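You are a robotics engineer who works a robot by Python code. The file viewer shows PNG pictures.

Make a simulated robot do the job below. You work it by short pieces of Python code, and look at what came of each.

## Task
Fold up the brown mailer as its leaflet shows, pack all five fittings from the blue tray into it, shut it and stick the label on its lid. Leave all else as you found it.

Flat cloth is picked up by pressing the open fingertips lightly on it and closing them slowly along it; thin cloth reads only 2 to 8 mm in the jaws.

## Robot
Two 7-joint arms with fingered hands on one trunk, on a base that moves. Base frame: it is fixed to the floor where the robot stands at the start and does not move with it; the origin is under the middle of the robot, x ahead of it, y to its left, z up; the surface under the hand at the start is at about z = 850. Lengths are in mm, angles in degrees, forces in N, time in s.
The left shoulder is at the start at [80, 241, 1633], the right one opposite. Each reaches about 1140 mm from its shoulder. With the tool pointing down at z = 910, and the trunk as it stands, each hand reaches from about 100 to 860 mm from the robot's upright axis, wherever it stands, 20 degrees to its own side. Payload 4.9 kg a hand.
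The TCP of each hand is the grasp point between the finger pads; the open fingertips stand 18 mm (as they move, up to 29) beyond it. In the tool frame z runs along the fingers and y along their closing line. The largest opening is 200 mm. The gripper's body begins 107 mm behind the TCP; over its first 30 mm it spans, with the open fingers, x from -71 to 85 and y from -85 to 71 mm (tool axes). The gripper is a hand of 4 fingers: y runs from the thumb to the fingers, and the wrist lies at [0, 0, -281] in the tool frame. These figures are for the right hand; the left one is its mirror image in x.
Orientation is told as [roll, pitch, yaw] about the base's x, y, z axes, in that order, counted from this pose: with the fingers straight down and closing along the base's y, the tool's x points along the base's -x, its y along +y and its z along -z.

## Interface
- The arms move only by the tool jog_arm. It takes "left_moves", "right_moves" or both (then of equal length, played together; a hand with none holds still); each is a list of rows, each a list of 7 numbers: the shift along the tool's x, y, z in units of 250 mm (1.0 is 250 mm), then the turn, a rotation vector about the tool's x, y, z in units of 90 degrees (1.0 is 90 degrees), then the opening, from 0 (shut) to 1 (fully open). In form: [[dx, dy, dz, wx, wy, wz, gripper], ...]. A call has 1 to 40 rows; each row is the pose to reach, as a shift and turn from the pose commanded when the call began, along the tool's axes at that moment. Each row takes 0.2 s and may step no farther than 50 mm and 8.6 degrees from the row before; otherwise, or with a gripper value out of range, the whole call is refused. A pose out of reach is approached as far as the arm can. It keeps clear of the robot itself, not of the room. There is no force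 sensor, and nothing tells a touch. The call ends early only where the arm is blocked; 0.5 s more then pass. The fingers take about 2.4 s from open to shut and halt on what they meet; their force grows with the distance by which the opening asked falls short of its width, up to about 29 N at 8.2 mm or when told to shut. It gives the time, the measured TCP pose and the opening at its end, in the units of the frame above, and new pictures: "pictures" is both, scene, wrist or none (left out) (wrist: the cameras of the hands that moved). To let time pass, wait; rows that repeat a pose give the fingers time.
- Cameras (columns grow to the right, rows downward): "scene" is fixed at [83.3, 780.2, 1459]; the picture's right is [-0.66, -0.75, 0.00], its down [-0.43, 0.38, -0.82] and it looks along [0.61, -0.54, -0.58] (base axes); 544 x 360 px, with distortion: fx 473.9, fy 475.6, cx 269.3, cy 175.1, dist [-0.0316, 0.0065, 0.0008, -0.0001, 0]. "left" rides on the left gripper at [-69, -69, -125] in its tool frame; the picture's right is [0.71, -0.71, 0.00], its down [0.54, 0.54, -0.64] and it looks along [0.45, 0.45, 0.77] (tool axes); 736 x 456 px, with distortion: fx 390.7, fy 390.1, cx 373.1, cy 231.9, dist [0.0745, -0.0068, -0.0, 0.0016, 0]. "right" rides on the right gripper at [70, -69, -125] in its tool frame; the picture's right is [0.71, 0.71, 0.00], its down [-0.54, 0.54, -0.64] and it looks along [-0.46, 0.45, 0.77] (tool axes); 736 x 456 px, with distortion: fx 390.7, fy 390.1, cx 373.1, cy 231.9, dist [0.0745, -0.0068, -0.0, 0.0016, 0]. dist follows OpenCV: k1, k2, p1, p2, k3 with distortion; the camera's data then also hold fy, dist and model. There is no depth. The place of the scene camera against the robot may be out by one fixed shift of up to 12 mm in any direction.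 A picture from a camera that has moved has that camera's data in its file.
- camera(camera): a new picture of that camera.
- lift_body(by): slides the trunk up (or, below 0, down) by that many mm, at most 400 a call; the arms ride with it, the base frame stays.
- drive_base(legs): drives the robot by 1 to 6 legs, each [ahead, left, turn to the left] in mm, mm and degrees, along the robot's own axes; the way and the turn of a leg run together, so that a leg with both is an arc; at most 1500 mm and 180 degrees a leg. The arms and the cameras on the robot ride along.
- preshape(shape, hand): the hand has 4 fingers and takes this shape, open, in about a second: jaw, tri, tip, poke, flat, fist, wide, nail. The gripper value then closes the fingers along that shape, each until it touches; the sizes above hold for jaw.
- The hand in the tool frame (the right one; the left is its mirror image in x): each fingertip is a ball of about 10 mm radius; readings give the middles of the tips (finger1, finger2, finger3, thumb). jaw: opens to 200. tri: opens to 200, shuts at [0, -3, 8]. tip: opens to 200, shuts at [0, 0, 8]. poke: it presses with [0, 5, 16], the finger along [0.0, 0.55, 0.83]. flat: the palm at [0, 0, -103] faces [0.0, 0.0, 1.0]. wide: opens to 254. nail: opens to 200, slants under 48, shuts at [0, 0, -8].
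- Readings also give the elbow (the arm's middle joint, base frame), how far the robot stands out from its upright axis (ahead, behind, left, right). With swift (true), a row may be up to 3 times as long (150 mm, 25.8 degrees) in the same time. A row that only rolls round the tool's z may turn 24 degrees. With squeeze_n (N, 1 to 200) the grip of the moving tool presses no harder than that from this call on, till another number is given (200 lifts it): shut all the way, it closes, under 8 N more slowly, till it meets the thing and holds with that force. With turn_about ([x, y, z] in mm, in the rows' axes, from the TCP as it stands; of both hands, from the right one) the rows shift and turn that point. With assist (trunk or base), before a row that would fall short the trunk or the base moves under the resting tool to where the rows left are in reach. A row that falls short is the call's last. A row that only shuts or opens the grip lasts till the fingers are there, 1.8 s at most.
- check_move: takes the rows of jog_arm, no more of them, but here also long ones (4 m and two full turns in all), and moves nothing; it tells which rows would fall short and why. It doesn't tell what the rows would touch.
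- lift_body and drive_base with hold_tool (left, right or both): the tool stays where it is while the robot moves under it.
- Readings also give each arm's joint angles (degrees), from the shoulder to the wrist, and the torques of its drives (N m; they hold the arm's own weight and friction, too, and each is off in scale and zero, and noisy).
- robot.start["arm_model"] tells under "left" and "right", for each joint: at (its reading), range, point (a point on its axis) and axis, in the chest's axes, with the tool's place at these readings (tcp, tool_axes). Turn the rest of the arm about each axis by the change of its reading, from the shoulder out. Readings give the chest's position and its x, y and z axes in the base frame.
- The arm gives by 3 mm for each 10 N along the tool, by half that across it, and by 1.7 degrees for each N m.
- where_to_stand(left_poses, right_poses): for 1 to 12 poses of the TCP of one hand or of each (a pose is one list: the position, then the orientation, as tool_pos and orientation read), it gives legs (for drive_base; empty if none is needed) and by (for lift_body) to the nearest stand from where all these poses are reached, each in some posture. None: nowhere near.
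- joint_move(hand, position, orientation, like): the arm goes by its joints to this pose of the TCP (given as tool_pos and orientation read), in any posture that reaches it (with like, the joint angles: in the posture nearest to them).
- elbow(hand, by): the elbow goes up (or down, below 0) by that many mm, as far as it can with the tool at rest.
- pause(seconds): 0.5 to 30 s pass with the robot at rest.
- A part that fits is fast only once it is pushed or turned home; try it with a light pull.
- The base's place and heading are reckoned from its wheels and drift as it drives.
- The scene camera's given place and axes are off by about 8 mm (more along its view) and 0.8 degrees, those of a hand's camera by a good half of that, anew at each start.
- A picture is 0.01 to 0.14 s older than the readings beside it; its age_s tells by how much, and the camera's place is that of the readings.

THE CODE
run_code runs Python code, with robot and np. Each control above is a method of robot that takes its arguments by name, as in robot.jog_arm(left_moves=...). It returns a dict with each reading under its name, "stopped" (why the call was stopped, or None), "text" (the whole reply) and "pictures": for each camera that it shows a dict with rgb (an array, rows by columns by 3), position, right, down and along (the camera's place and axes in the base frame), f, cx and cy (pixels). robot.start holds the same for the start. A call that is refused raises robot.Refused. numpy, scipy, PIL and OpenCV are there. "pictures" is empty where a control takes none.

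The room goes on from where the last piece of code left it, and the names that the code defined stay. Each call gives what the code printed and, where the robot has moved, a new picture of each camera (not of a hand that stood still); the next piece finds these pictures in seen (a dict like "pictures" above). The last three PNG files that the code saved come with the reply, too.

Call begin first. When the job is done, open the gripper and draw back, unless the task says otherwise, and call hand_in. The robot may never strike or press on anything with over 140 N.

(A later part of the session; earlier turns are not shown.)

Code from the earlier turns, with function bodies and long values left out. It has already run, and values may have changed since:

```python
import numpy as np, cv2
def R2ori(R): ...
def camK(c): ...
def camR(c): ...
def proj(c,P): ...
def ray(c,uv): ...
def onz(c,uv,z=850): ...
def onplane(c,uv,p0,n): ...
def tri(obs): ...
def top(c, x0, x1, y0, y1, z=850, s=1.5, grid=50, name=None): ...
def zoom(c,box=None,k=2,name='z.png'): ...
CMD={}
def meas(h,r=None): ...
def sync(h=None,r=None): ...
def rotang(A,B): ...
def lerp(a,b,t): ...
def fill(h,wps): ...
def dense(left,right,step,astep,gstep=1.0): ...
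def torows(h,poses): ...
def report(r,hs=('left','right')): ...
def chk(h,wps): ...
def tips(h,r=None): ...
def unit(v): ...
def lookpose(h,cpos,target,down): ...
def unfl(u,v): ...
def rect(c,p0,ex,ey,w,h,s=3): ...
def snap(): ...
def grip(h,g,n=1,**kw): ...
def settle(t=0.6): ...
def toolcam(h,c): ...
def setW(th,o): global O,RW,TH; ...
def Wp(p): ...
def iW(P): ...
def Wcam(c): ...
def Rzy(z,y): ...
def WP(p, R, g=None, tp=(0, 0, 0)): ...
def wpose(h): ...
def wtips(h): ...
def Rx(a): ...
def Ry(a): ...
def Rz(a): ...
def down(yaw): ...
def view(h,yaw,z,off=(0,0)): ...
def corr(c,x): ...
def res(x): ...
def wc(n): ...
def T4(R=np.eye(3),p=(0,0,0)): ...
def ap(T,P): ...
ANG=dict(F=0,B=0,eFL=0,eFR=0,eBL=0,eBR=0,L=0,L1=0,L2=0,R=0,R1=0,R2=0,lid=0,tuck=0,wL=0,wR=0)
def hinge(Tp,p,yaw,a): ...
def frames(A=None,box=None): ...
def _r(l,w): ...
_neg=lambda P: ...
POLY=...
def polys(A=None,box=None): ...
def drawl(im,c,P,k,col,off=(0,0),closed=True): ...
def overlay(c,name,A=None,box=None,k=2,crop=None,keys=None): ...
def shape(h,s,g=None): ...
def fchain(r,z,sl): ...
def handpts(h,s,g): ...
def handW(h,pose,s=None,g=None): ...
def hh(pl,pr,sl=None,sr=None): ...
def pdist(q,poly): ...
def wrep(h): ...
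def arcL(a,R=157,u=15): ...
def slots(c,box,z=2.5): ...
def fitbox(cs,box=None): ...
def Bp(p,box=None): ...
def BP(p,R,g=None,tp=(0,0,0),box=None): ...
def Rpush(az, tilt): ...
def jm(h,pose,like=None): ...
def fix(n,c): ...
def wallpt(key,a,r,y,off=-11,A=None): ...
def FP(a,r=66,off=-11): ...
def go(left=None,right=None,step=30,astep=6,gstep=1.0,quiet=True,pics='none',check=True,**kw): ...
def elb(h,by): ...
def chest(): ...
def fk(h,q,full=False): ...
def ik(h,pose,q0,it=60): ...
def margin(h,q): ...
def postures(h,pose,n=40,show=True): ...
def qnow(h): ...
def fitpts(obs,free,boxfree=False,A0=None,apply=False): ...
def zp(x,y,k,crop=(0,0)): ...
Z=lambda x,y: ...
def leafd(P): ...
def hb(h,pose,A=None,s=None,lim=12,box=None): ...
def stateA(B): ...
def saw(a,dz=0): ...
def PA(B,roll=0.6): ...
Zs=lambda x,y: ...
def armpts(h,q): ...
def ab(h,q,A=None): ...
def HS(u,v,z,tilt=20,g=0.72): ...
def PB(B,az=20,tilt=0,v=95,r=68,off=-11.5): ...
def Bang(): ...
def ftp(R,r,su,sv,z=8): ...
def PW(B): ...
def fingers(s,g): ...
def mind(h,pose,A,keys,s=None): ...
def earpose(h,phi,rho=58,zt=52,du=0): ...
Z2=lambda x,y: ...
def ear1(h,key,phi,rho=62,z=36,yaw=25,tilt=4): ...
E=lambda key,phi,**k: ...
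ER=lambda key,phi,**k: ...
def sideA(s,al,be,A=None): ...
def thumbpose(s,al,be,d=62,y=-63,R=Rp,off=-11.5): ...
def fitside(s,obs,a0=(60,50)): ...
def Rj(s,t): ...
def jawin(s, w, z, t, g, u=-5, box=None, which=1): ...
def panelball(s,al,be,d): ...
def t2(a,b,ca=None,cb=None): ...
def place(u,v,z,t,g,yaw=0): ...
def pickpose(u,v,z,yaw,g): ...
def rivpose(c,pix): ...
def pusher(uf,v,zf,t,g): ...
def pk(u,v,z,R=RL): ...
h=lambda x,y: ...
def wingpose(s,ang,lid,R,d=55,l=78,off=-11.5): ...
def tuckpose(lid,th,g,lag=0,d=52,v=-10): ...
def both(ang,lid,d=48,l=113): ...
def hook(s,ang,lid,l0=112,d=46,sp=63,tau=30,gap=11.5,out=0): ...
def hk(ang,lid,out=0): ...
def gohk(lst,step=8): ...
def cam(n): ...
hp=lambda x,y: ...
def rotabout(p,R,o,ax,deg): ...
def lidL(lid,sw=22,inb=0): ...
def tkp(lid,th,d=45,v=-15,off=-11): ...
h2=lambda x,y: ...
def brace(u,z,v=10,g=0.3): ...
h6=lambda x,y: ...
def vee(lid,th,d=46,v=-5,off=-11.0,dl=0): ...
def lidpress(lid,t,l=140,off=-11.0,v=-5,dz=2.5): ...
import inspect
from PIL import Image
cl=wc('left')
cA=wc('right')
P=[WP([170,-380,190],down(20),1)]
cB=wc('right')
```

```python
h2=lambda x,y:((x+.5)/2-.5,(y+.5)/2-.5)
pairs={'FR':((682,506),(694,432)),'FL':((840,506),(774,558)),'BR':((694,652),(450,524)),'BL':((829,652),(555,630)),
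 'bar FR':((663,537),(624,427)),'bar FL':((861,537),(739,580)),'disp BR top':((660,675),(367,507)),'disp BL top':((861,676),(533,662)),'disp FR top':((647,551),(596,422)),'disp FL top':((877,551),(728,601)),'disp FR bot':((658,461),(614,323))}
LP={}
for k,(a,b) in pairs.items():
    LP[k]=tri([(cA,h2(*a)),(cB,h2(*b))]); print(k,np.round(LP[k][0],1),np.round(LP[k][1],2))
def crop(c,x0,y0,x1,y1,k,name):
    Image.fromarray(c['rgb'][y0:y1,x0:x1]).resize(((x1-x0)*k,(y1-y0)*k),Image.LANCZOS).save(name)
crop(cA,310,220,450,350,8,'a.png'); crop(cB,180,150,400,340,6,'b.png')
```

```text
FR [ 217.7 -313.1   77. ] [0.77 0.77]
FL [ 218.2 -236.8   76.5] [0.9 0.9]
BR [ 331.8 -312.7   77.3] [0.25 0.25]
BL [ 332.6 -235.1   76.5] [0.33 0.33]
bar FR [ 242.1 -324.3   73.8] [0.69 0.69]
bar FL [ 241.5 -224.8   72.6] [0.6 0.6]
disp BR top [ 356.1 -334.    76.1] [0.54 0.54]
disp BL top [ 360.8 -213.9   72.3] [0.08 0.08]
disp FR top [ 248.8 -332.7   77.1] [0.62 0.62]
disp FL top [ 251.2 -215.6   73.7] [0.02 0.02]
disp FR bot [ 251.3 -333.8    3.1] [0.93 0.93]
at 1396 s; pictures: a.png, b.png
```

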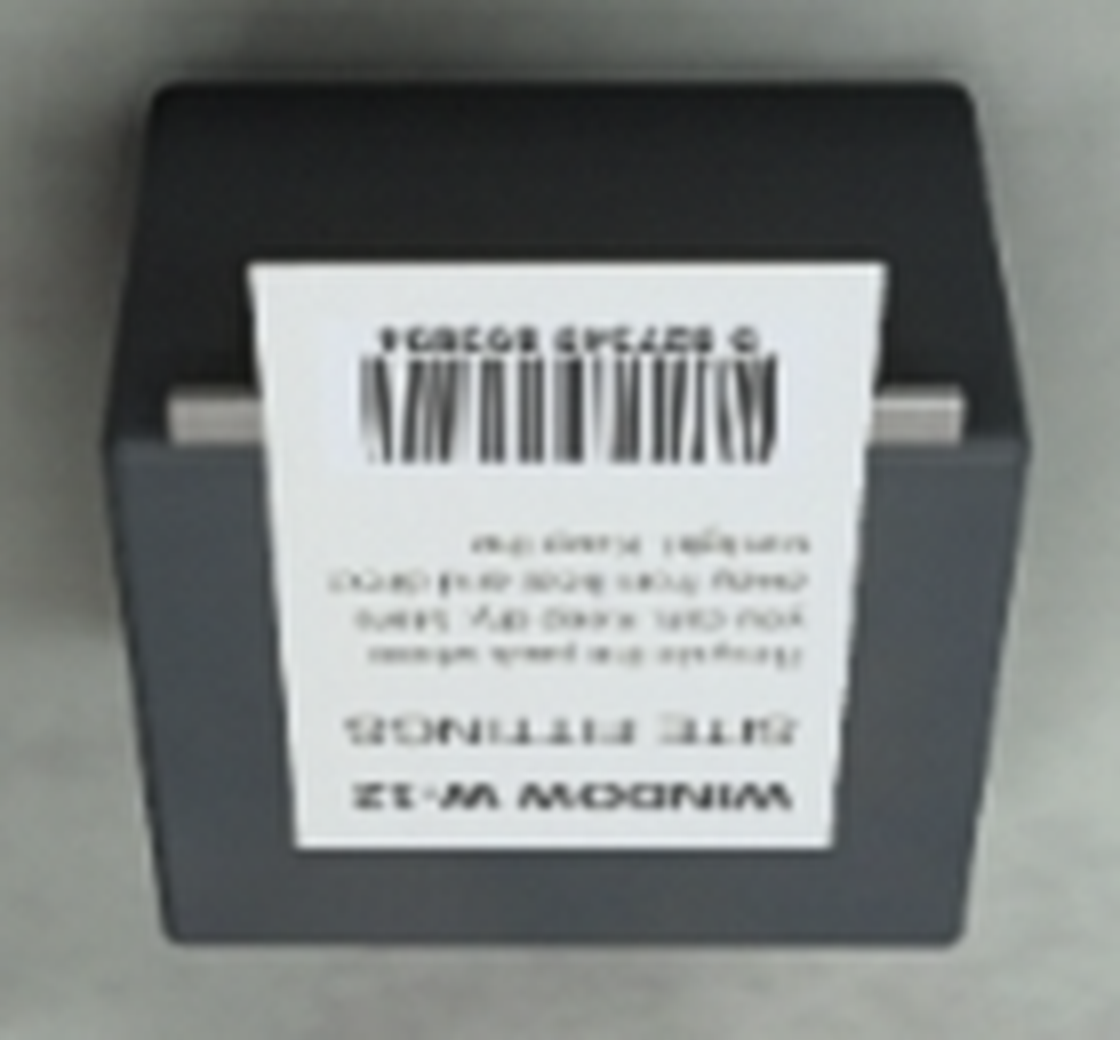

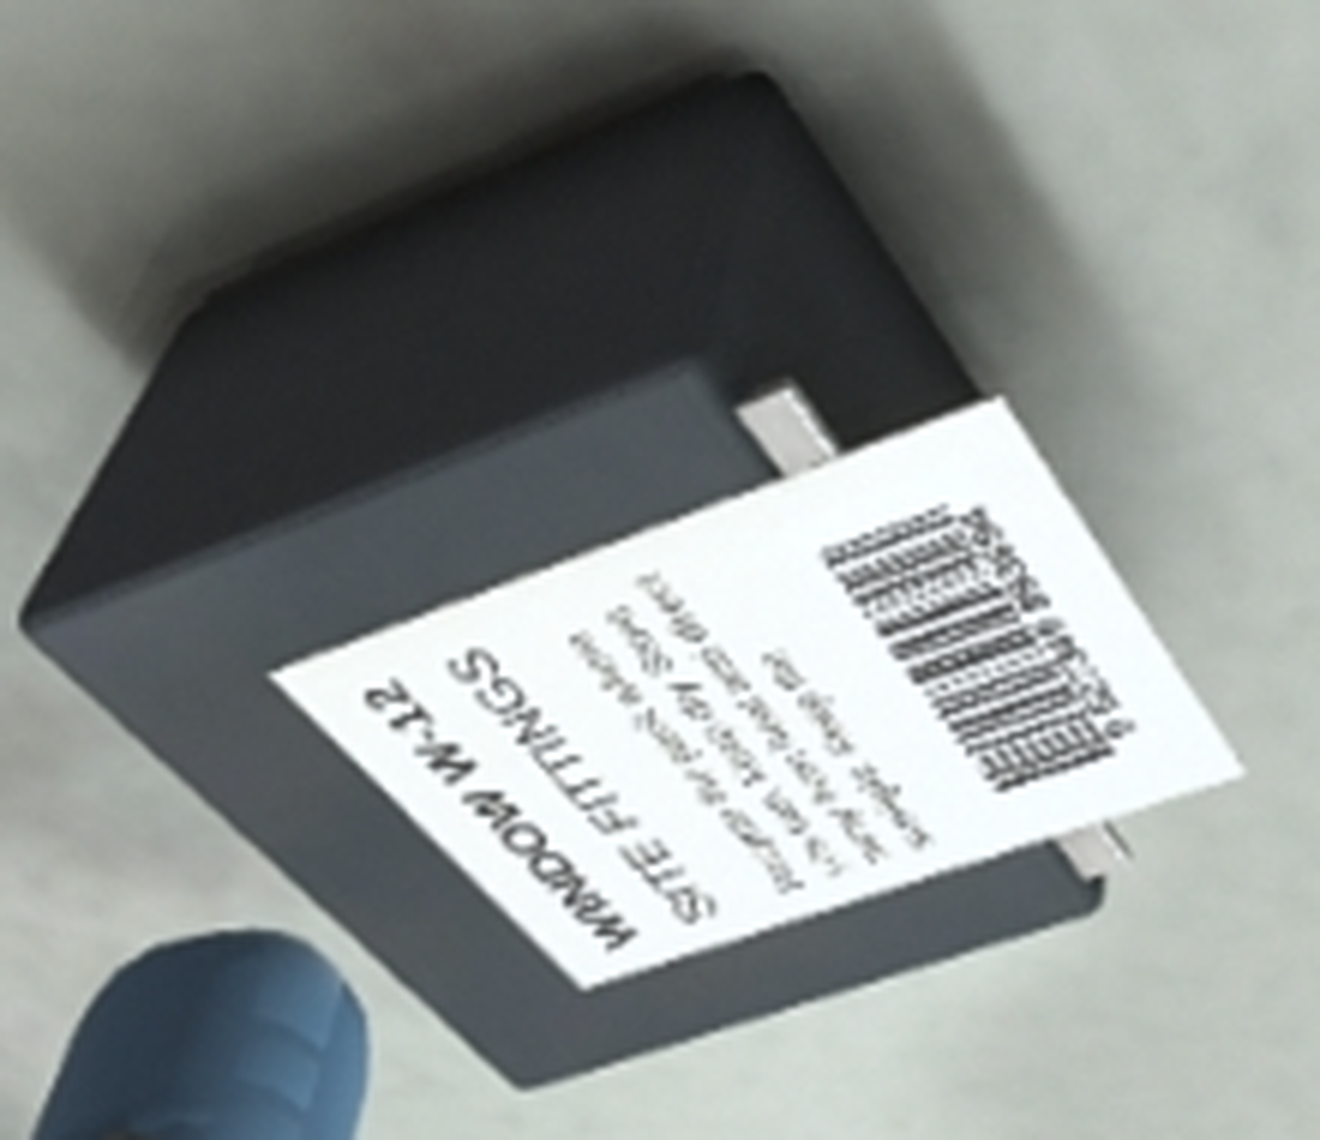

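```python
import cv2
src=np.float32([(484,626),(594,537),(641,621),(541,722)]); dst=np.float32([(-123,82),(123,82),(123,-82),(-123,-82)])
Hh=cv2.getPerspectiveTransform(src,dst)
print(cv2.perspectiveTransform(np.float32([[(540,597),(571,574),(607,635),(577,663)]]),Hh))
def Rlab(t,roll=45,yaw=0): return Rz(yaw)@Ry(-(90-t))@down(roll)
for roll in (45,135):
    P=[WP([120,-330,200],down(roll),.3),WP([120,-300,180],Rlab(55,roll),.3),WP([150,-275,130],Rlab(20,roll),.3),WP([221,-275,80],Rlab(15,roll),.3),WP([200,-275,160],Rlab(25,roll),.3),WP([-20,-150,190],Rlab(25,roll),.3),WP([-113,-30,150],Rlab(25,roll),.3),WP([-113,-30,105],Rlab(25,roll),.3),WP([-170,-30,110],Rlab(25,roll),.3)]
    print(roll, robot.check_move(right_moves=torows('right',P))['text'][:900])
    print([hb('right',p) for p in P])
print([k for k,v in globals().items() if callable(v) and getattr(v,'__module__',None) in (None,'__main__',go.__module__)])
```

```text
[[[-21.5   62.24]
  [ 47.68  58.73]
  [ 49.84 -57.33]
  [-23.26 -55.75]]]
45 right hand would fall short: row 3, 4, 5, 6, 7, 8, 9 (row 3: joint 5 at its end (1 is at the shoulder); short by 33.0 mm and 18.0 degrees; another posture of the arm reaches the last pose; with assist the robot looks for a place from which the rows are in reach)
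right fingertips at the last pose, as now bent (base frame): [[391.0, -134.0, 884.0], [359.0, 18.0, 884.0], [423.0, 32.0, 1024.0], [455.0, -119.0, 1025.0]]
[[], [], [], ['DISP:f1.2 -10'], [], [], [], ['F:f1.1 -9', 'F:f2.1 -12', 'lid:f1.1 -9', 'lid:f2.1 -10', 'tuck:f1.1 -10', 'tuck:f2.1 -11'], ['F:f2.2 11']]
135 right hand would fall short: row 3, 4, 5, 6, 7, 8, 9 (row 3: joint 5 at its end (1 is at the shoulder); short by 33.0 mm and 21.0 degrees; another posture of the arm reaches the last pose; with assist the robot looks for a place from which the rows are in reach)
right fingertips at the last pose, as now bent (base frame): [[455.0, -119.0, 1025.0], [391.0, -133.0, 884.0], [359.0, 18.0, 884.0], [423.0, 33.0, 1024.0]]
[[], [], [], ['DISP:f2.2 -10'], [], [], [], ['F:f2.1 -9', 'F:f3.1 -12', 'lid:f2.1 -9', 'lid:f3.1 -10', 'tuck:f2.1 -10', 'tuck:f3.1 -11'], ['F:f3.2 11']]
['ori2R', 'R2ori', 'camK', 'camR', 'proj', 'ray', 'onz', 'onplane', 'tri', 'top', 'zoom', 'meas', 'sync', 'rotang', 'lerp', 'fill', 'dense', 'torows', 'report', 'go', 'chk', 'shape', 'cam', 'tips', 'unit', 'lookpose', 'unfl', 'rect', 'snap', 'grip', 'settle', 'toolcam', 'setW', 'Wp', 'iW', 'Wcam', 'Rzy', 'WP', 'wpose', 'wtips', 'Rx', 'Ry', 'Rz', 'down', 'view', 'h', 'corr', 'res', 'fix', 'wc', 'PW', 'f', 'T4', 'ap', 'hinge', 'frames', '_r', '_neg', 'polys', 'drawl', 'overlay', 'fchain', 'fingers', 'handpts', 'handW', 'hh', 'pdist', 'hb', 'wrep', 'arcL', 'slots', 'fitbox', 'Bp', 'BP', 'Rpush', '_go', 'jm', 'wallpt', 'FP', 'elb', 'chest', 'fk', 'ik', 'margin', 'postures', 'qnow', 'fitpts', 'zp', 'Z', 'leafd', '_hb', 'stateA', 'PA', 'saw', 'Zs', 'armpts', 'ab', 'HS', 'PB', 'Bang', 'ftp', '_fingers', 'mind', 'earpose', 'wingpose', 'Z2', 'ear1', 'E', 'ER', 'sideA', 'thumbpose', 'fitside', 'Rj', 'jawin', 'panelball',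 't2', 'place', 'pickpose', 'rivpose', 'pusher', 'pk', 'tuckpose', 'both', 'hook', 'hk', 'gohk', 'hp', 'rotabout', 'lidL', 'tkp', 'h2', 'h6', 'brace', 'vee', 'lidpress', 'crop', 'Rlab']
at 1396 s; pictures: scene
```

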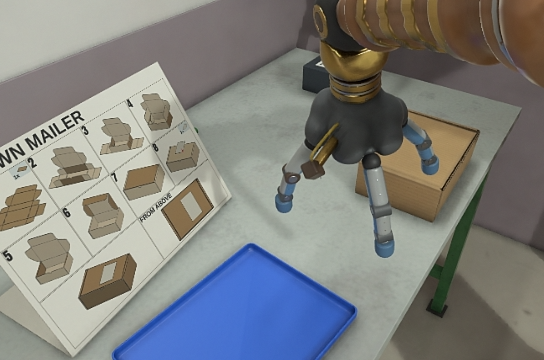

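```python
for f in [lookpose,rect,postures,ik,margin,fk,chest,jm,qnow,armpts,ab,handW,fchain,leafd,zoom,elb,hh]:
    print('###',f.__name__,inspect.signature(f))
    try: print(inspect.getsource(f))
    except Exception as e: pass
cs=wc('scene'); crop(cs,150,170,225,250,14,'a.png')
```

```text
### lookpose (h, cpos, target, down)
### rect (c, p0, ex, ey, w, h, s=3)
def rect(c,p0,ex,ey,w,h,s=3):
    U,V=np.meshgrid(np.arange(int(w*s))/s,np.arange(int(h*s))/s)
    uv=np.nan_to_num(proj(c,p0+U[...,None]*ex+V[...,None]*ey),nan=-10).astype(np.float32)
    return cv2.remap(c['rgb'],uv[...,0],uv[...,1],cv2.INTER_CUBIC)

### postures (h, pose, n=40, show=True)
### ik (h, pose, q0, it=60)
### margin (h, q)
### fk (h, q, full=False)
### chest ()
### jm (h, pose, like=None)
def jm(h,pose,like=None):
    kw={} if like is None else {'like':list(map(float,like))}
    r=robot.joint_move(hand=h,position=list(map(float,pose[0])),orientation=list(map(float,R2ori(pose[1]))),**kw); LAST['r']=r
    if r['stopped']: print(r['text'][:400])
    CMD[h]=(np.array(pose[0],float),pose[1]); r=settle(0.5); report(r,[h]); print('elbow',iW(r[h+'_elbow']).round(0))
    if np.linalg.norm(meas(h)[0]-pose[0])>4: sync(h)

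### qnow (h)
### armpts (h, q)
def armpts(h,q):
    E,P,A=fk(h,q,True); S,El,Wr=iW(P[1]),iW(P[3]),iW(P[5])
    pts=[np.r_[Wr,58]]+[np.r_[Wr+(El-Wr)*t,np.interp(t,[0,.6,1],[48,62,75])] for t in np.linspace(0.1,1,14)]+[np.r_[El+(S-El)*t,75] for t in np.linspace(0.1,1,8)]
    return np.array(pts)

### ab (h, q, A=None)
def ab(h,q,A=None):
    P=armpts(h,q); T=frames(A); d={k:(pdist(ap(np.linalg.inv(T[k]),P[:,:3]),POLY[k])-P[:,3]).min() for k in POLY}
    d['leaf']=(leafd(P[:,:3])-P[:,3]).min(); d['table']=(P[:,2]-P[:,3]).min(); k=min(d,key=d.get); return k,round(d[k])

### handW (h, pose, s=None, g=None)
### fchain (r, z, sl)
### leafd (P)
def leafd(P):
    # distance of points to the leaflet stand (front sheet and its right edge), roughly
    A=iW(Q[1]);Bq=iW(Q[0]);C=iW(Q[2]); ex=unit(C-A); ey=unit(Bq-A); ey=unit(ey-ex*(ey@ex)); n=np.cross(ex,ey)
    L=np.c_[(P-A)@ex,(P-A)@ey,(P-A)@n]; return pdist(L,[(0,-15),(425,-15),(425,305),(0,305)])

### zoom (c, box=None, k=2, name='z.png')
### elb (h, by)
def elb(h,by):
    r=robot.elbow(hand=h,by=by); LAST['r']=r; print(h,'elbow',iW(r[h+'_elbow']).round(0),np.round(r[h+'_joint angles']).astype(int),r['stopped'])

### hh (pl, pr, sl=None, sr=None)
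at 1396 s; pictures: a.png
```

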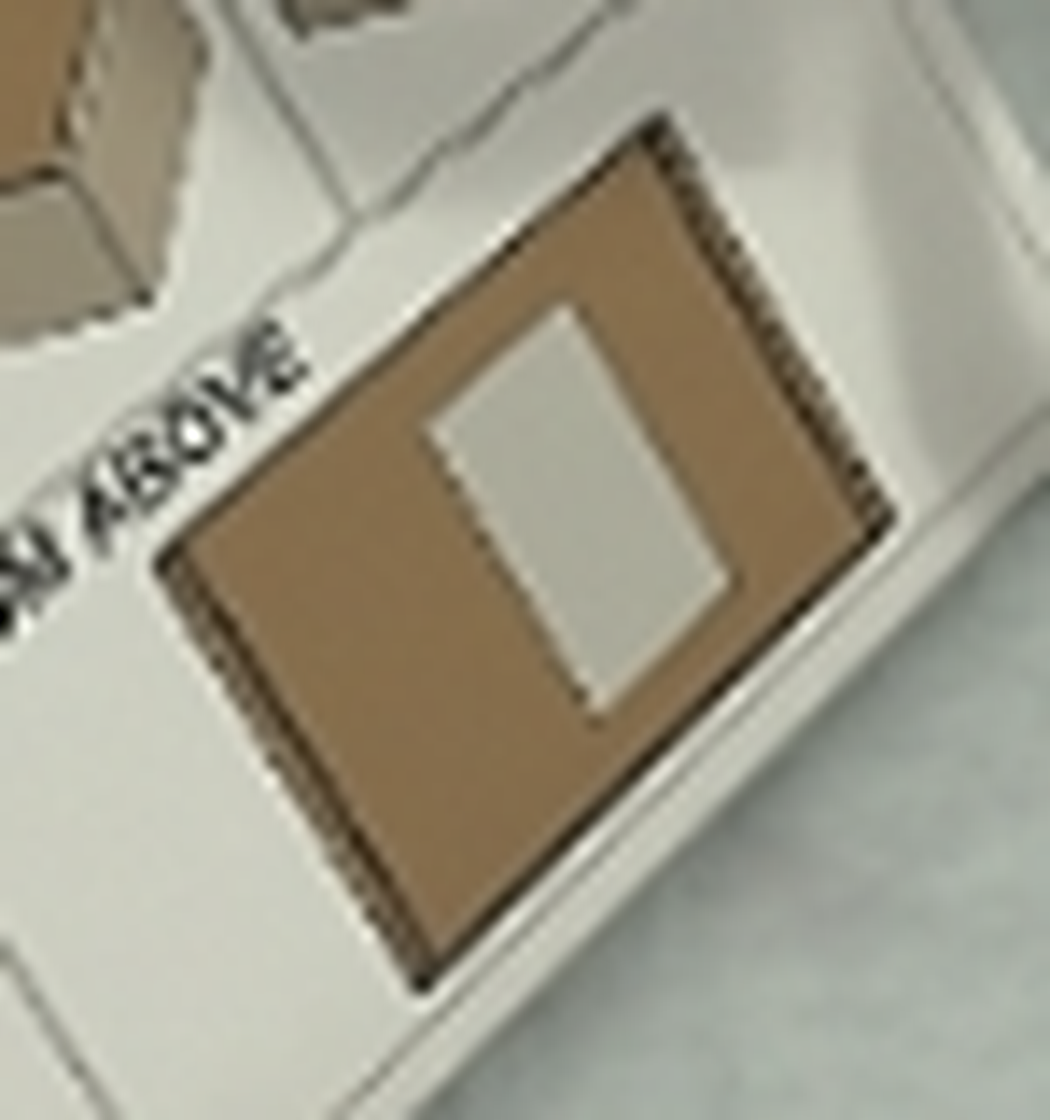

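```python
src=np.float32([(152,565),(660,112),(898,518),(420,997)]); dst=np.float32([(-127,84),(127,84),(127,-84),(-127,-84)])
print(cv2.perspectiveTransform(np.float32([[(422,422),(566,297),(735,580),(595,722)]]),cv2.getPerspectiveTransform(src,dst)))
T=frames(ANG)
for k in ['L','R','F','B','lid']: print(k, np.round(ap(T[k],np.c_[np.array(POLY[k]),np.zeros(len(POLY[k]))]).min(0),1), np.round(ap(T[k],np.c_[np.array(POLY[k]),np.zeros(len(POLY[k]))]).max(0),1))
P=[WP([40,330,170],Ry(-15)@down(-155),1)]
t=robot.check_move(left_moves=torows('left',P))['text']; print(t[:300]); print(hb('left',P[0]))
if 'fall short' not in t:
    go(left=P); settle(.5); cL=wc('left'); Image.fromarray(cL['rgb']).resize((1472,912),Image.LANCZOS).save('left.png'); print(qnow('left'))
```

```text
[[[-16.44  59.01]
  [ 56.15  57.52]
  [ 56.36 -57.77]
  [-19.18 -58.83]]]
L [-153.   118.3    1.5] [ 12.9 123.5  80. ]
R [-144.9 -137.5    1.5] [  21.  -132.3   80. ]
F [-155.7 -135.1    1.5] [-143.   115.9   79.9]
B [   9.  -130.     1.5] [ 18.9 121.   80.5]
lid [-149.7 -127.    80.5] [ 16.6 112.9  80.5]
every row is in reach
left fingertips at the last pose, as now bent (base frame): [[448.0, 279.0, 988.0], [597.0, 257.0, 1026.0], [616.0, 411.0, 1039.0], [468.0, 432.0, 1002.0]]
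[]
[  51.4   92.5 -113.3   96.1   77.1  -56.3  -14.7]
at 1399 s; pictures: scene, left, left.png
```

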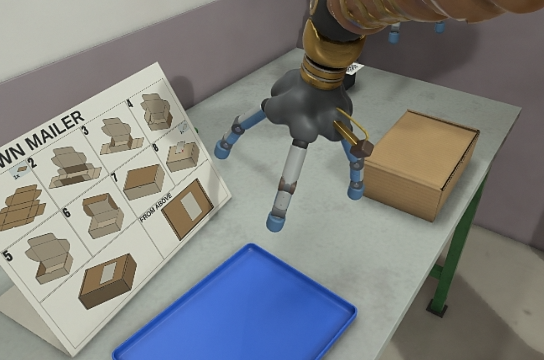

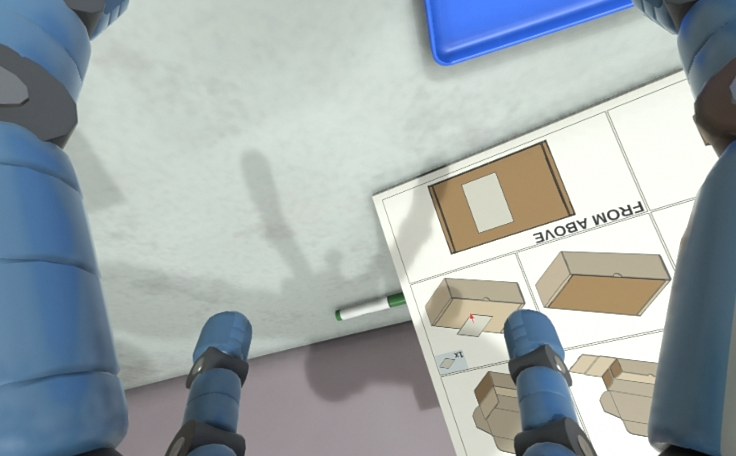

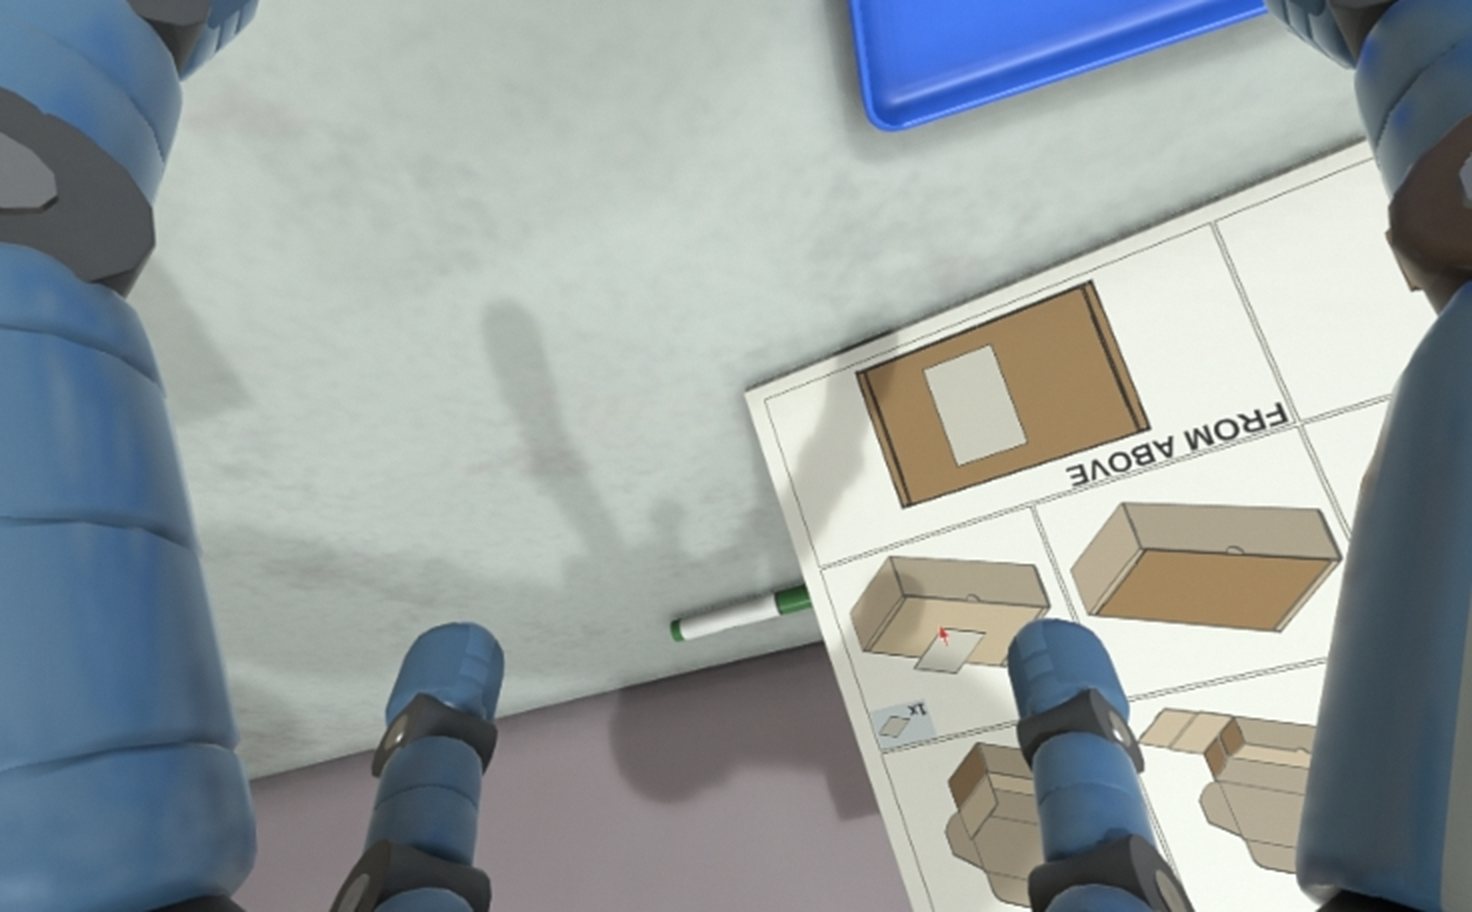

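```python
def und(c,pts):
    K=np.array([[c['f'],0,c['cx']],[0,c['fy'],c['cy']],[0,0,1]])
    return cv2.undistortPoints(np.float32([[h2(*p) for p in pts]]),K,np.array(c['dist'],float))[:,0]
src=und(cL,[(1151,431),(904,508),(856,372),(1092,280)]); dst=np.float32([(-129.5,84.5),(129.5,84.5),(129.5,-84.5),(-129.5,-84.5)])
q=cv2.perspectiveTransform(und(cL,[(1027,443),(958,466),(923,369),(991,345)])[None],cv2.getPerspectiveTransform(src,dst))[0]; print(q,q.mean(0))
for roll in (45,135):
    for p in [WP([221,-275,80],Rlab(15,roll),.3),WP([-113,-30,110],Rlab(30,roll),.3)]:
        print(roll); o=postures('right',p,n=30)
```

```text
[[-16.94  57.11]
 [ 58.01  57.74]
 [ 57.86 -59.65]
 [-17.45 -57.86]] [20.37 -0.66]
45
[ 33  24 -46  70 -20 -16 -96] m 68 elbow [-457. -333.  211.]
[ 41  30 -64  70 -31 -19 -74] m 66 elbow [-446. -374.  228.]
[ 47  44 -90  70 -40 -28 -43] m 57 elbow [-408. -439.  283.]
[-36  62 115  70  31 -46 106] m 32 elbow [-314.  -49.  380.]
[   3   20    0   70   12  -15 -147] m 25 elbow [-462. -253.  199.]
[ -37   32   68   70 -141   26  -28] m 23 elbow [-428. -125.  234.]
[-31  26  53  70  36 -22 166] m 6 elbow [-444. -159.  217.]
[  -3   20    9   70 -163   15   24] m 1 elbow [-461. -239.  199.]
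[-20  79 146  70  15 -56  76] m 1 elbow [-234. -119.  491.]
[ 30  23 -42  70 163  15  79] m 1 elbow [-458. -324.  209.]
45
[-64 -12  24 119 -36 -63 -89] m 28 elbow [-659. -299.  161.]
[-30 -11  -5 119 -36 -59 -96] m 28 elbow [-689. -261.  160.]
[  28  -19  -51  119  -35  -48 -114] m 28 elbow [-745. -156.  176.]
[   7  -14  -36  119  -36  -54 -104] m 28 elbow [-720. -210.  164.]
[  51   40 -121  119  -25  -83  -54] m 26 elbow [-453. -433.  251.]
[ 46 -30 -58 119 150  41  50] m 14 elbow [-767.  -72.  208.]
[-106  -22   54  119  147   72  105] m 1 elbow [-578. -374.  183.]
[ 72 -58 -55 119   1 -31 171] m 1 elbow [-733.  114.  347.]
[-76  89 146 119  35 -48  99] m 1 elbow [-522.  185.  564.]
[-106  -22   54  119  -33  -72  -75] m 1 elbow [-578. -374.  183.]
135
[-19  22  34  70  29 -18  93] m 68 elbow [-455. -199.  205.]
[-38  33  70  70  39 -26  60] m 68 elbow [-426. -120.  237.]
[  44   56 -107   70  -38  -37 -113] m 40 elbow [-362. -469.  346.]
[-37  60 113  70  32 -44  19] m 34 elbow [-323.  -48.  368.]
[ 21  21 -27  70  -6 -14 151] m 21 elbow [-462. -296.  202.]
[ -32   27   55   70 -144   22 -106] m 20 elbow [-442. -156.  218.]
[ 37  26 -53  70 155  17   3] m 9 elbow [-454. -348.  217.]
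[  40   28  -60   70  -29  -18 -169] m 3 elbow [-449. -363.  223.]
[-20  79 146  70  15 -56 -14] m 1 elbow [-234. -119.  491.]
[  -3   20    9   70 -163   15  -66] m 1 elbow [-461. -239.  199.]
135
[ 55 -38 -59 119 -24 -36 125] m 28 elbow [-771.  -10.  242.]
[  51   40 -121  119  -25  -84 -144] m 26 elbow [-450. -434.  253.]
[ 46 -30 -58 119 150  41 -40] m 14 elbow [-767.  -73.  208.]
[ 25 -18 -49 119 -35 -50 158] m 14 elbow [-740. -168.  173.]
[-80  86 143 119  33 -46  14] m 4 elbow [-548.  190.  545.]
[ 77 -64 -52 119  10 -32  65] m 2 elbow [-706.  146.  389.]
[-106  -22   54  119  147   72   15] m 1 elbow [-578. -374.  183.]
[-106  -22   54  119  -33  -72 -165] m 1 elbow [-578. -374.  183.]
at 1399 s; pictures: none, as the robot has not moved
```

```python
print('wall base',onz(cl,h2(300,415),-850), 'post', onz(cl,h2(428,373),-850),onz(cl,h2(515,373),-850))
print('wall base 2',onz(cA,h2(318,270),-850))
p0=WP([80,-330,290],down(45),.15); p1=WP([100,-290,270],Rlab(20),.15)
o0=ik('right',p0,qnow('right')); o1=ik('right',p1,np.array([44,40,-80,80,-35,-25,-55.])); print(o0,o1)
q0=o0[0] if isinstance(o0,tuple) else o0; q1=o1[0] if isinstance(o1,tuple) else o1
for s in np.linspace(0,1,11):
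    q=q0+(q1-q0)*s; E_,P_,A_=fk('right',q,True); print(round(s,1), np.round(iW(E_[:3,3] if np.ndim(E_)==2 else E_[0])), 'elbow',iW(P_[3]).round(0),'wrist',iW(P_[5]).round(0),ab('right',q))
```

```text
wall base [[-1047.44  -984.93  -850.  ]] post [[-722.72 -835.34 -850.  ]] [[-539.94 -830.85 -850.  ]]
wall base 2 [[ 556.5  -988.13 -850.  ]]
[  40.42   98.95 -107.63   74.29  -76.25   75.67   75.71] [ 68.05  53.3  -97.58 113.09  -3.78 -52.14 -72.68]
0.0 [  80. -330.  290.] elbow [-287. -501.  663.] wrist [  80. -330.  571.] ('R', 474)
0.1 [  78. -256.  256.] elbow [-297. -520.  629.] wrist [  60. -336.  525.] ('R', 432)
0.2 [  79. -189.  250.] elbow [-311. -537.  594.] wrist [  36. -338.  484.] ('R', 396)
0.3 [  87. -139.  265.] elbow [-327. -551.  559.] wrist [  12. -337.  450.] ('R', 364)
0.4 [ 101. -113.  292.] elbow [-345. -562.  524.] wrist [ -15. -334.  421.] ('R', 337)
0.5 [ 119. -111.  320.] elbow [-365. -570.  490.] wrist [ -41. -328.  398.] ('R', 315)
0.6 [ 136. -132.  341.] elbow [-387. -575.  457.] wrist [ -67. -321.  381.] ('R', 296)
0.7 [ 147. -169.  347.] elbow [-409. -576.  425.] wrist [ -93. -313.  370.] ('R', 282)
0.8 [ 146. -213.  335.] elbow [-433. -573.  393.] wrist [-118. -305.  364.] ('R1', 272)
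0.9 [ 131. -256.  308.] elbow [-456. -567.  363.] wrist [-141. -297.  363.] ('R', 267)
1.0 [ 100. -290.  270.] elbow [-480. -557.  335.] wrist [-164. -290.  366.] ('table', 260)
at 1399 s; pictures: none, as the robot has not moved
```

```python
go(right=[WP([150,-370,260],down(30),1),p0]); 
jm('right',p1,like=[55,42,-80,110,-12,-42,-80])
print(qnow('right')); wrep('right'); wrep('left')
```

```text
right pos [ 718.7 -248.1 1119.9] ori [-63.1 -41.6  83.6] w 30.0 err [-0.8  0.2 -0.1] 0.3deg q [ 70  43 -91 114  -2 -52 -87]
elbow [-510. -514.  279.]
[ 69.9  42.6 -91.2 113.8  -2.2 -51.5 -86.9]
right meas [  99.3 -289.6  269.9] cmd [ 100. -290.  270.] 0.3deg w 30.0 tips [[100.5, -307.2, 250.6], [101.6, -272.9, 251.5], [112.9, -271.5, 284.4], [112.6, -307.7, 283.1]]
left meas [ 40.1 331.6 171.6] cmd [ 40. 330. 170.] 0.3deg w 198.0 tips [[-54.9, 285.9, 137.6], [87.4, 231.0, 174.9], [138.0, 377.6, 190.0], [-2.8, 430.3, 151.7]]
at 1407 s; pictures: scene, right
```

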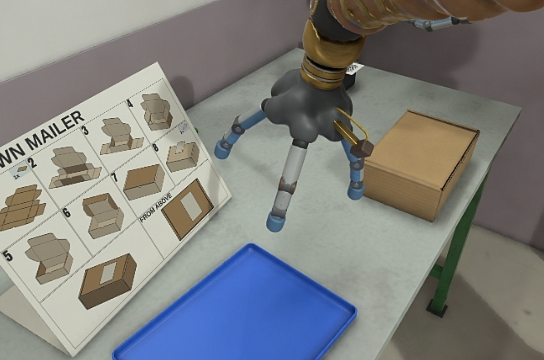

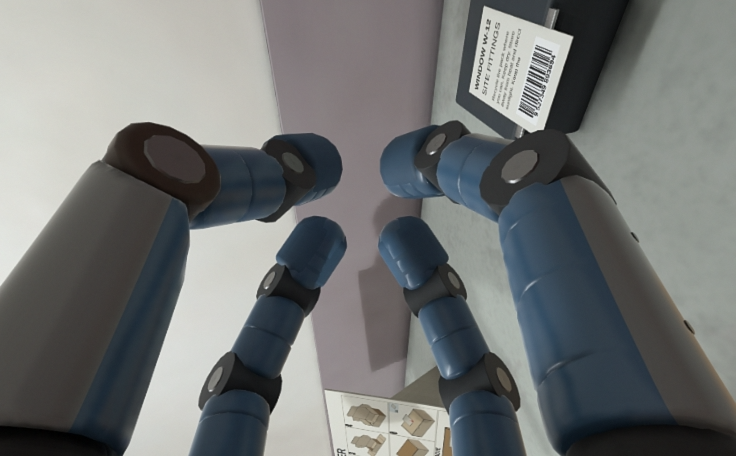

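```python
grip('right',0,n=3,squeeze_n=15); r=settle(.5)
print(r['right_fingertips'], r['right_gripper_width'])
c=wc('right'); crop(c,250,90,480,320,5,'a.png')
P=[WP([60,120,220],down(-225),1),WP([170,-60,190],Rx(-12)@down(-205),1)]
print(robot.check_move(left_moves=torows('left',P))['text'][:300],[hb('left',p) for p in P],hh(P[-1],(CMD['right'][0],CMD['right'][1],.15)))
```

```text
[[9.8, -0.8, 8.8], [-0.4, 10.0, 8.2], [-10.2, -0.4, 8.9], [0.2, -9.5, 7.2]] 0.3
every row is in reach
left fingertips at the last pose, as now bent (base frame): [[633.0, 13.0, 1024.0], [715.0, -116.0, 1054.0], [847.0, -34.0, 1043.0], [765.0, 93.0, 1013.0]] [[], []] (99, 'f2.1', 'f2.1')
at 1409 s; pictures: scene, right, a.png
```

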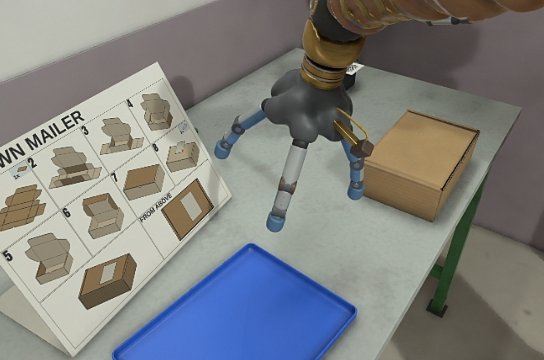

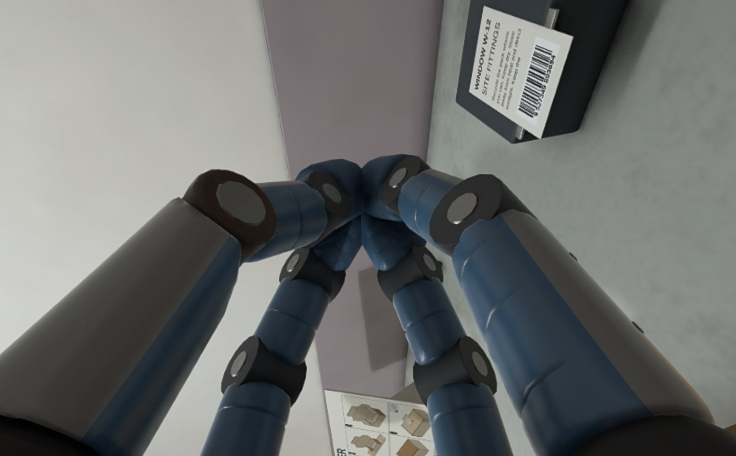

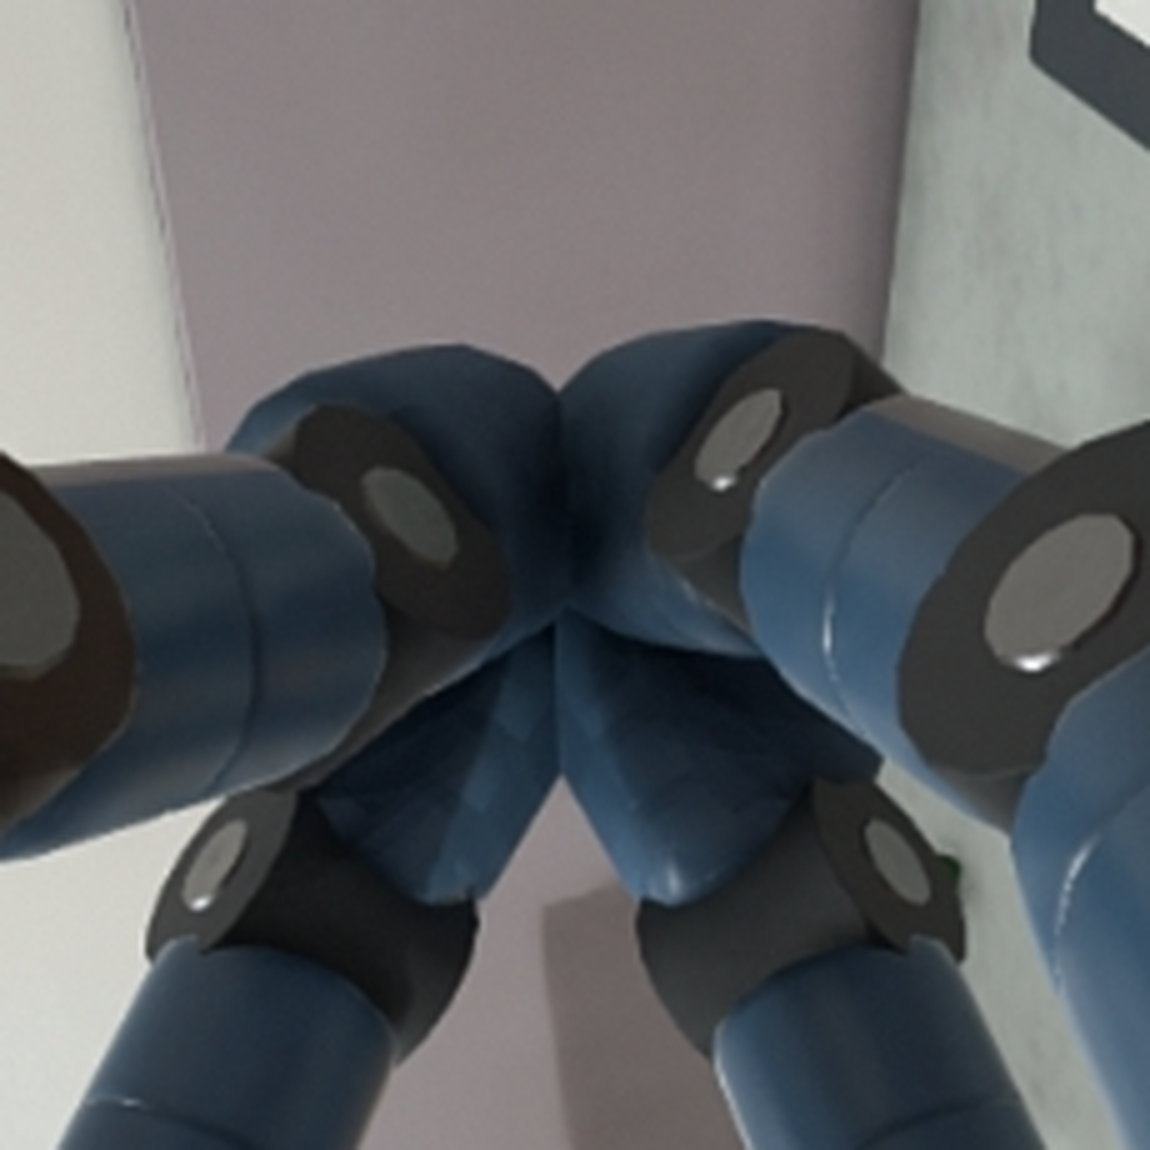

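```python
TP=(0,0,8)
PR=[WP([150,-275,150],Rlab(12),.2,TP),WP([175,-275,80],Rlab(6),.2,TP)]
print([hb('right',p) for p in PR], robot.check_move(right_moves=torows('right',PR))['text'][:100])
qq=ik('right',PR[-1],qnow('right')); print(qq,ab('right',qq))
go(right=PR,step=25); 
go(left=P); settle(.5)
wrep('right'); print(qnow('right'),qnow('left'))
cR=wc('right'); cL=wc('left')
Image.fromarray(cR['rgb']).resize((1472,912),Image.LANCZOS).save('right.png');Image.fromarray(cL['rgb']).resize((1472,912),Image.LANCZOS).save('left.png')
```

```text
[[], []] every row is in reach
right fingertips at the last pose, as now bent (base frame): [[791.0, -225.0, 
[ 35.75  14.66 -42.48  74.62 -61.55  -5.19 -63.1 ] ('table', 52)
right meas [ 168.  -276.8   80.4] cmd [ 167.  -275.    80.8] 0.2deg w 39.8 tips [[173.8, -298.1, 59.4], [173.7, -256.1, 59.1], [177.5, -255.4, 100.5], [178.7, -298.3, 100.2]]
[ 44.8  16.2 -54.8  76.1 -64.9  -7.9 -56.2] [ -8.9  81.4 -95.4  15.3 104.2 -75.3 -92.8]
at 1418 s; pictures: scene, right, left, right.png, left.png
```

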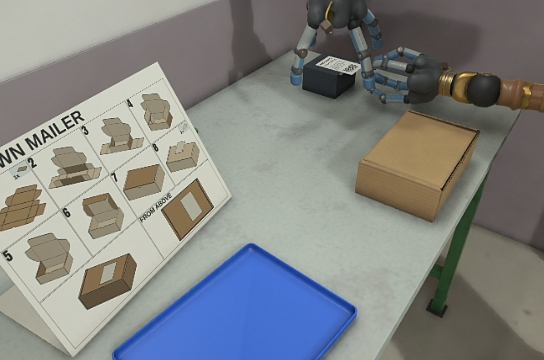

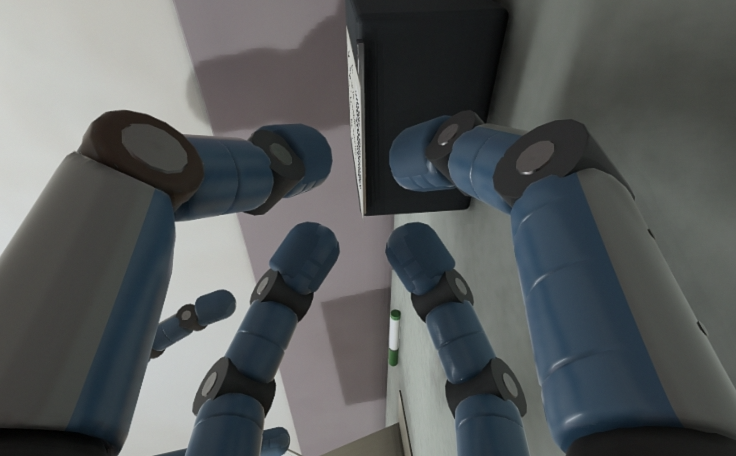

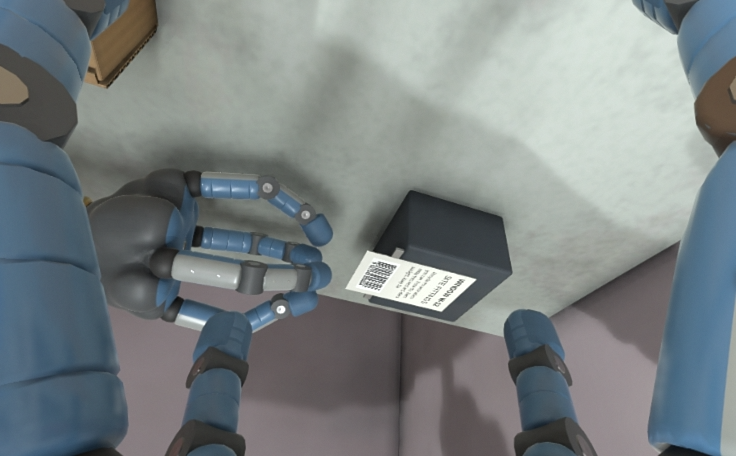

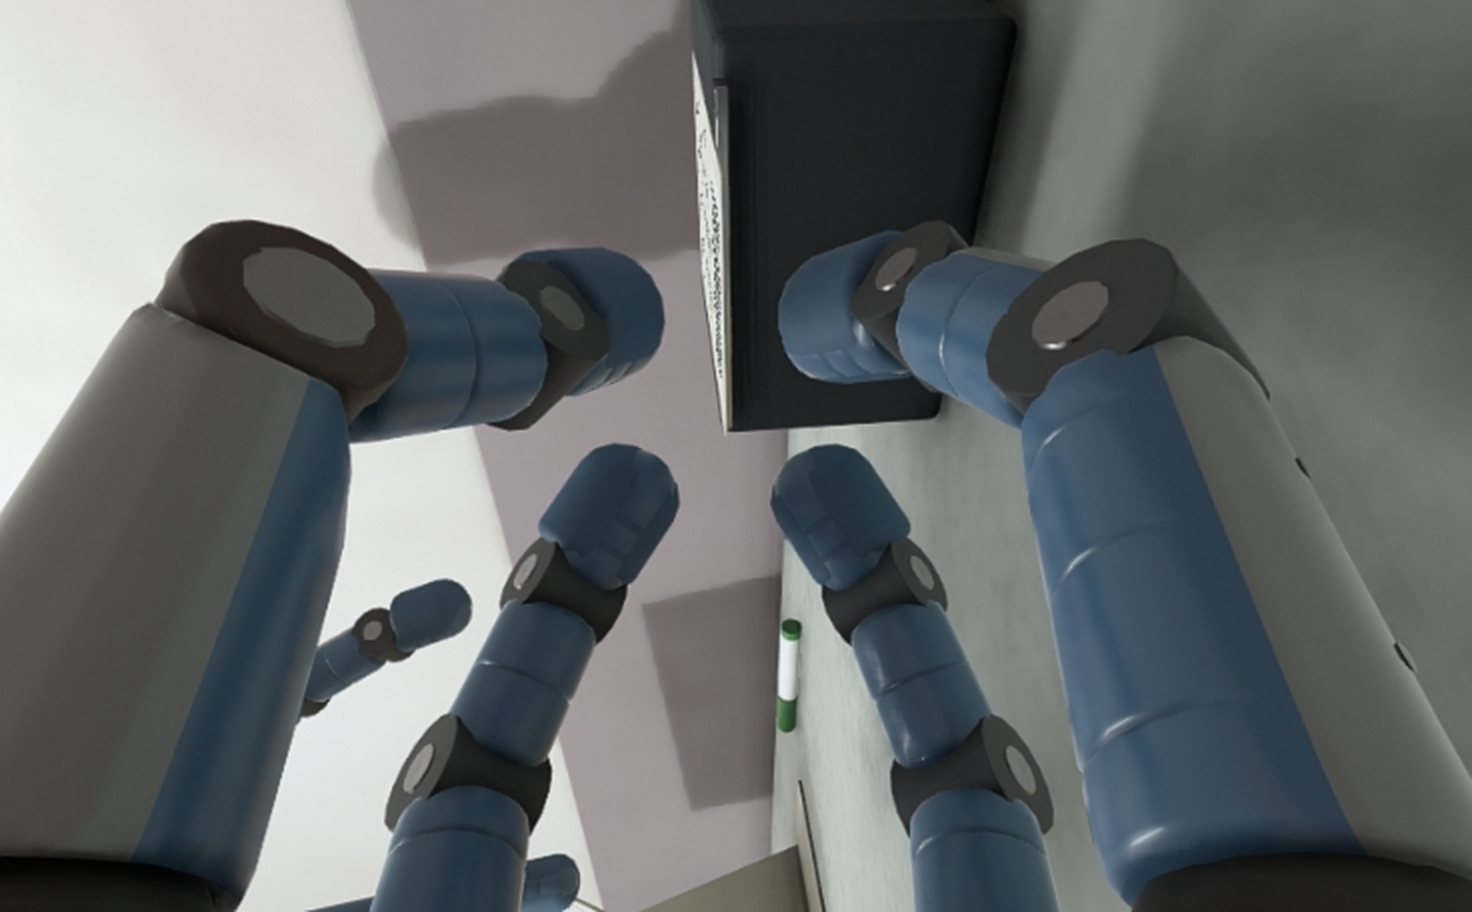

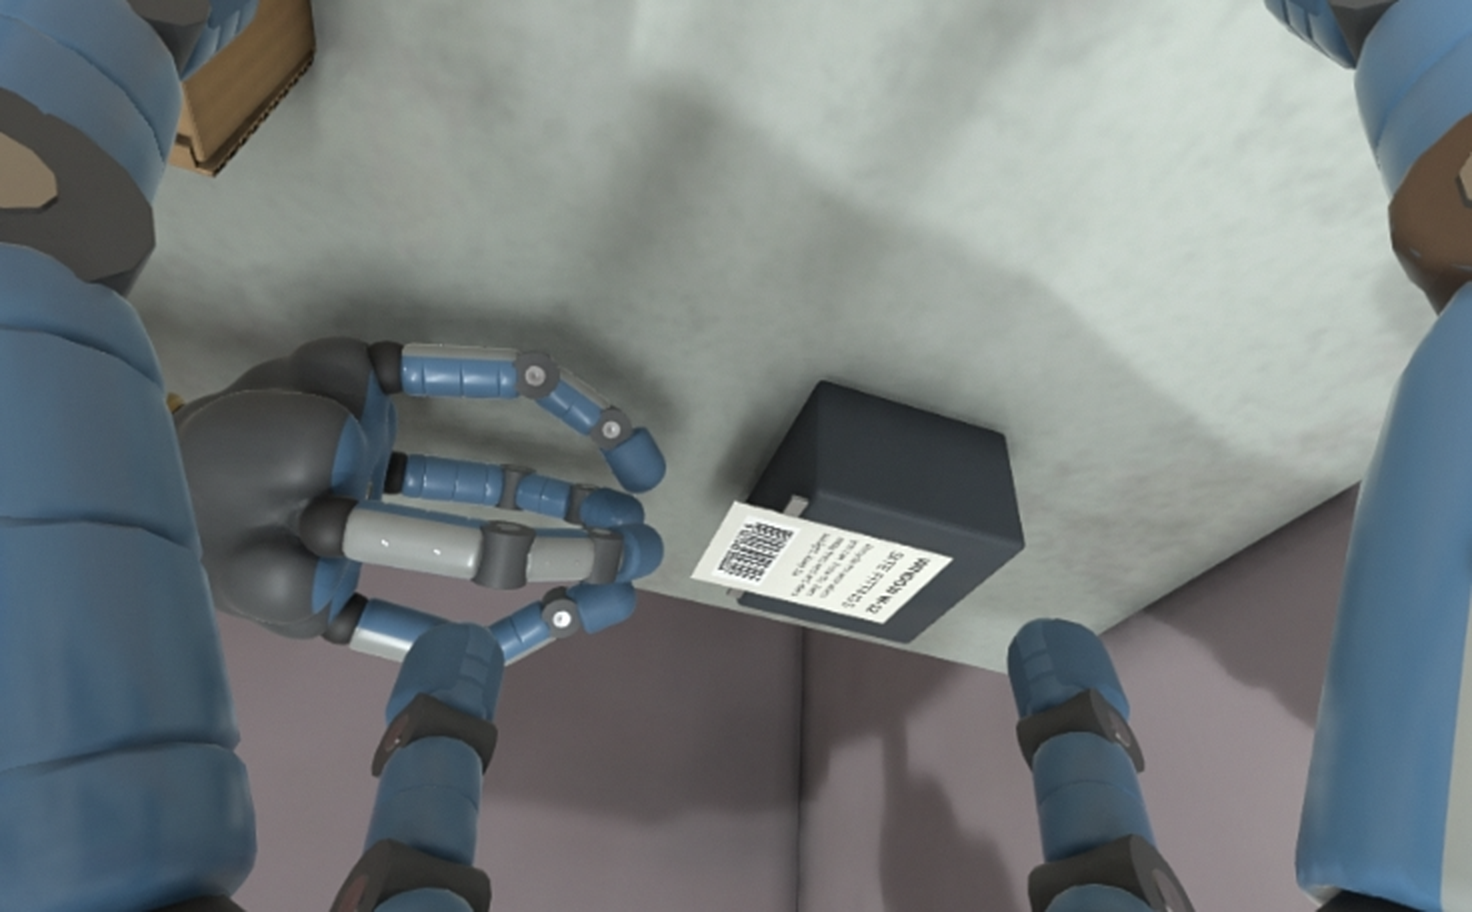

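```python
from PIL import ImageDraw
def mark(c,pts,name,box=None,k=4,balls=None):
    H_,W_=c['rgb'].shape[:2]; x0,y0,x1,y1=box or (0,0,W_,H_)
    im=Image.fromarray(c['rgb'][y0:y1,x0:x1]).resize(((x1-x0)*k,(y1-y0)*k),Image.LANCZOS); d=ImageDraw.Draw(im)
    f_=lambda uv:((uv[0]-x0+.5)*k-.5,(uv[1]-y0+.5)*k-.5)
    if pts is not None:
        for p in proj(c,np.array(pts,float)):
            x,y=f_(p); d.line([x-6,y,x+6,y],fill='red'); d.line([x,y-6,x,y+6],fill='red')
    if balls is not None:
        for b in balls:
            x,y=f_(proj(c,np.array([b],float))[0]); rr=10*c['f']/np.linalg.norm(np.array(b)-c['position'])*k; d.ellipse([x-rr,y-rr,x+rr,y+rr],outline='yellow')
    im.save(name)
LC=[LP[k][0] for k in ('FR','FL','BR','BL','bar FR','bar FL')]
mark(cR,LC,'a.png',(250,0,500,300),4,wtips('right')); mark(cL,LC,'b.png',(260,170,530,340),5,wtips('right'))
print(tri([(cR,h2(727,436)),(cL,h2(735,501))]), tri([(cR,h2(727,436)),(cB,h2(774,558)),(cA,h2(840,506))]))
```

```text
(array([ 219.39, -237.45,   75.04]), [0.23255519307962436, 0.2325551930795729]) (array([ 219.02, -236.81,   75.59]), [0.9612890711987053, 1.3123149645634684, 0.8031144517234308])
at 1418 s; pictures: a.png, b.png
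```

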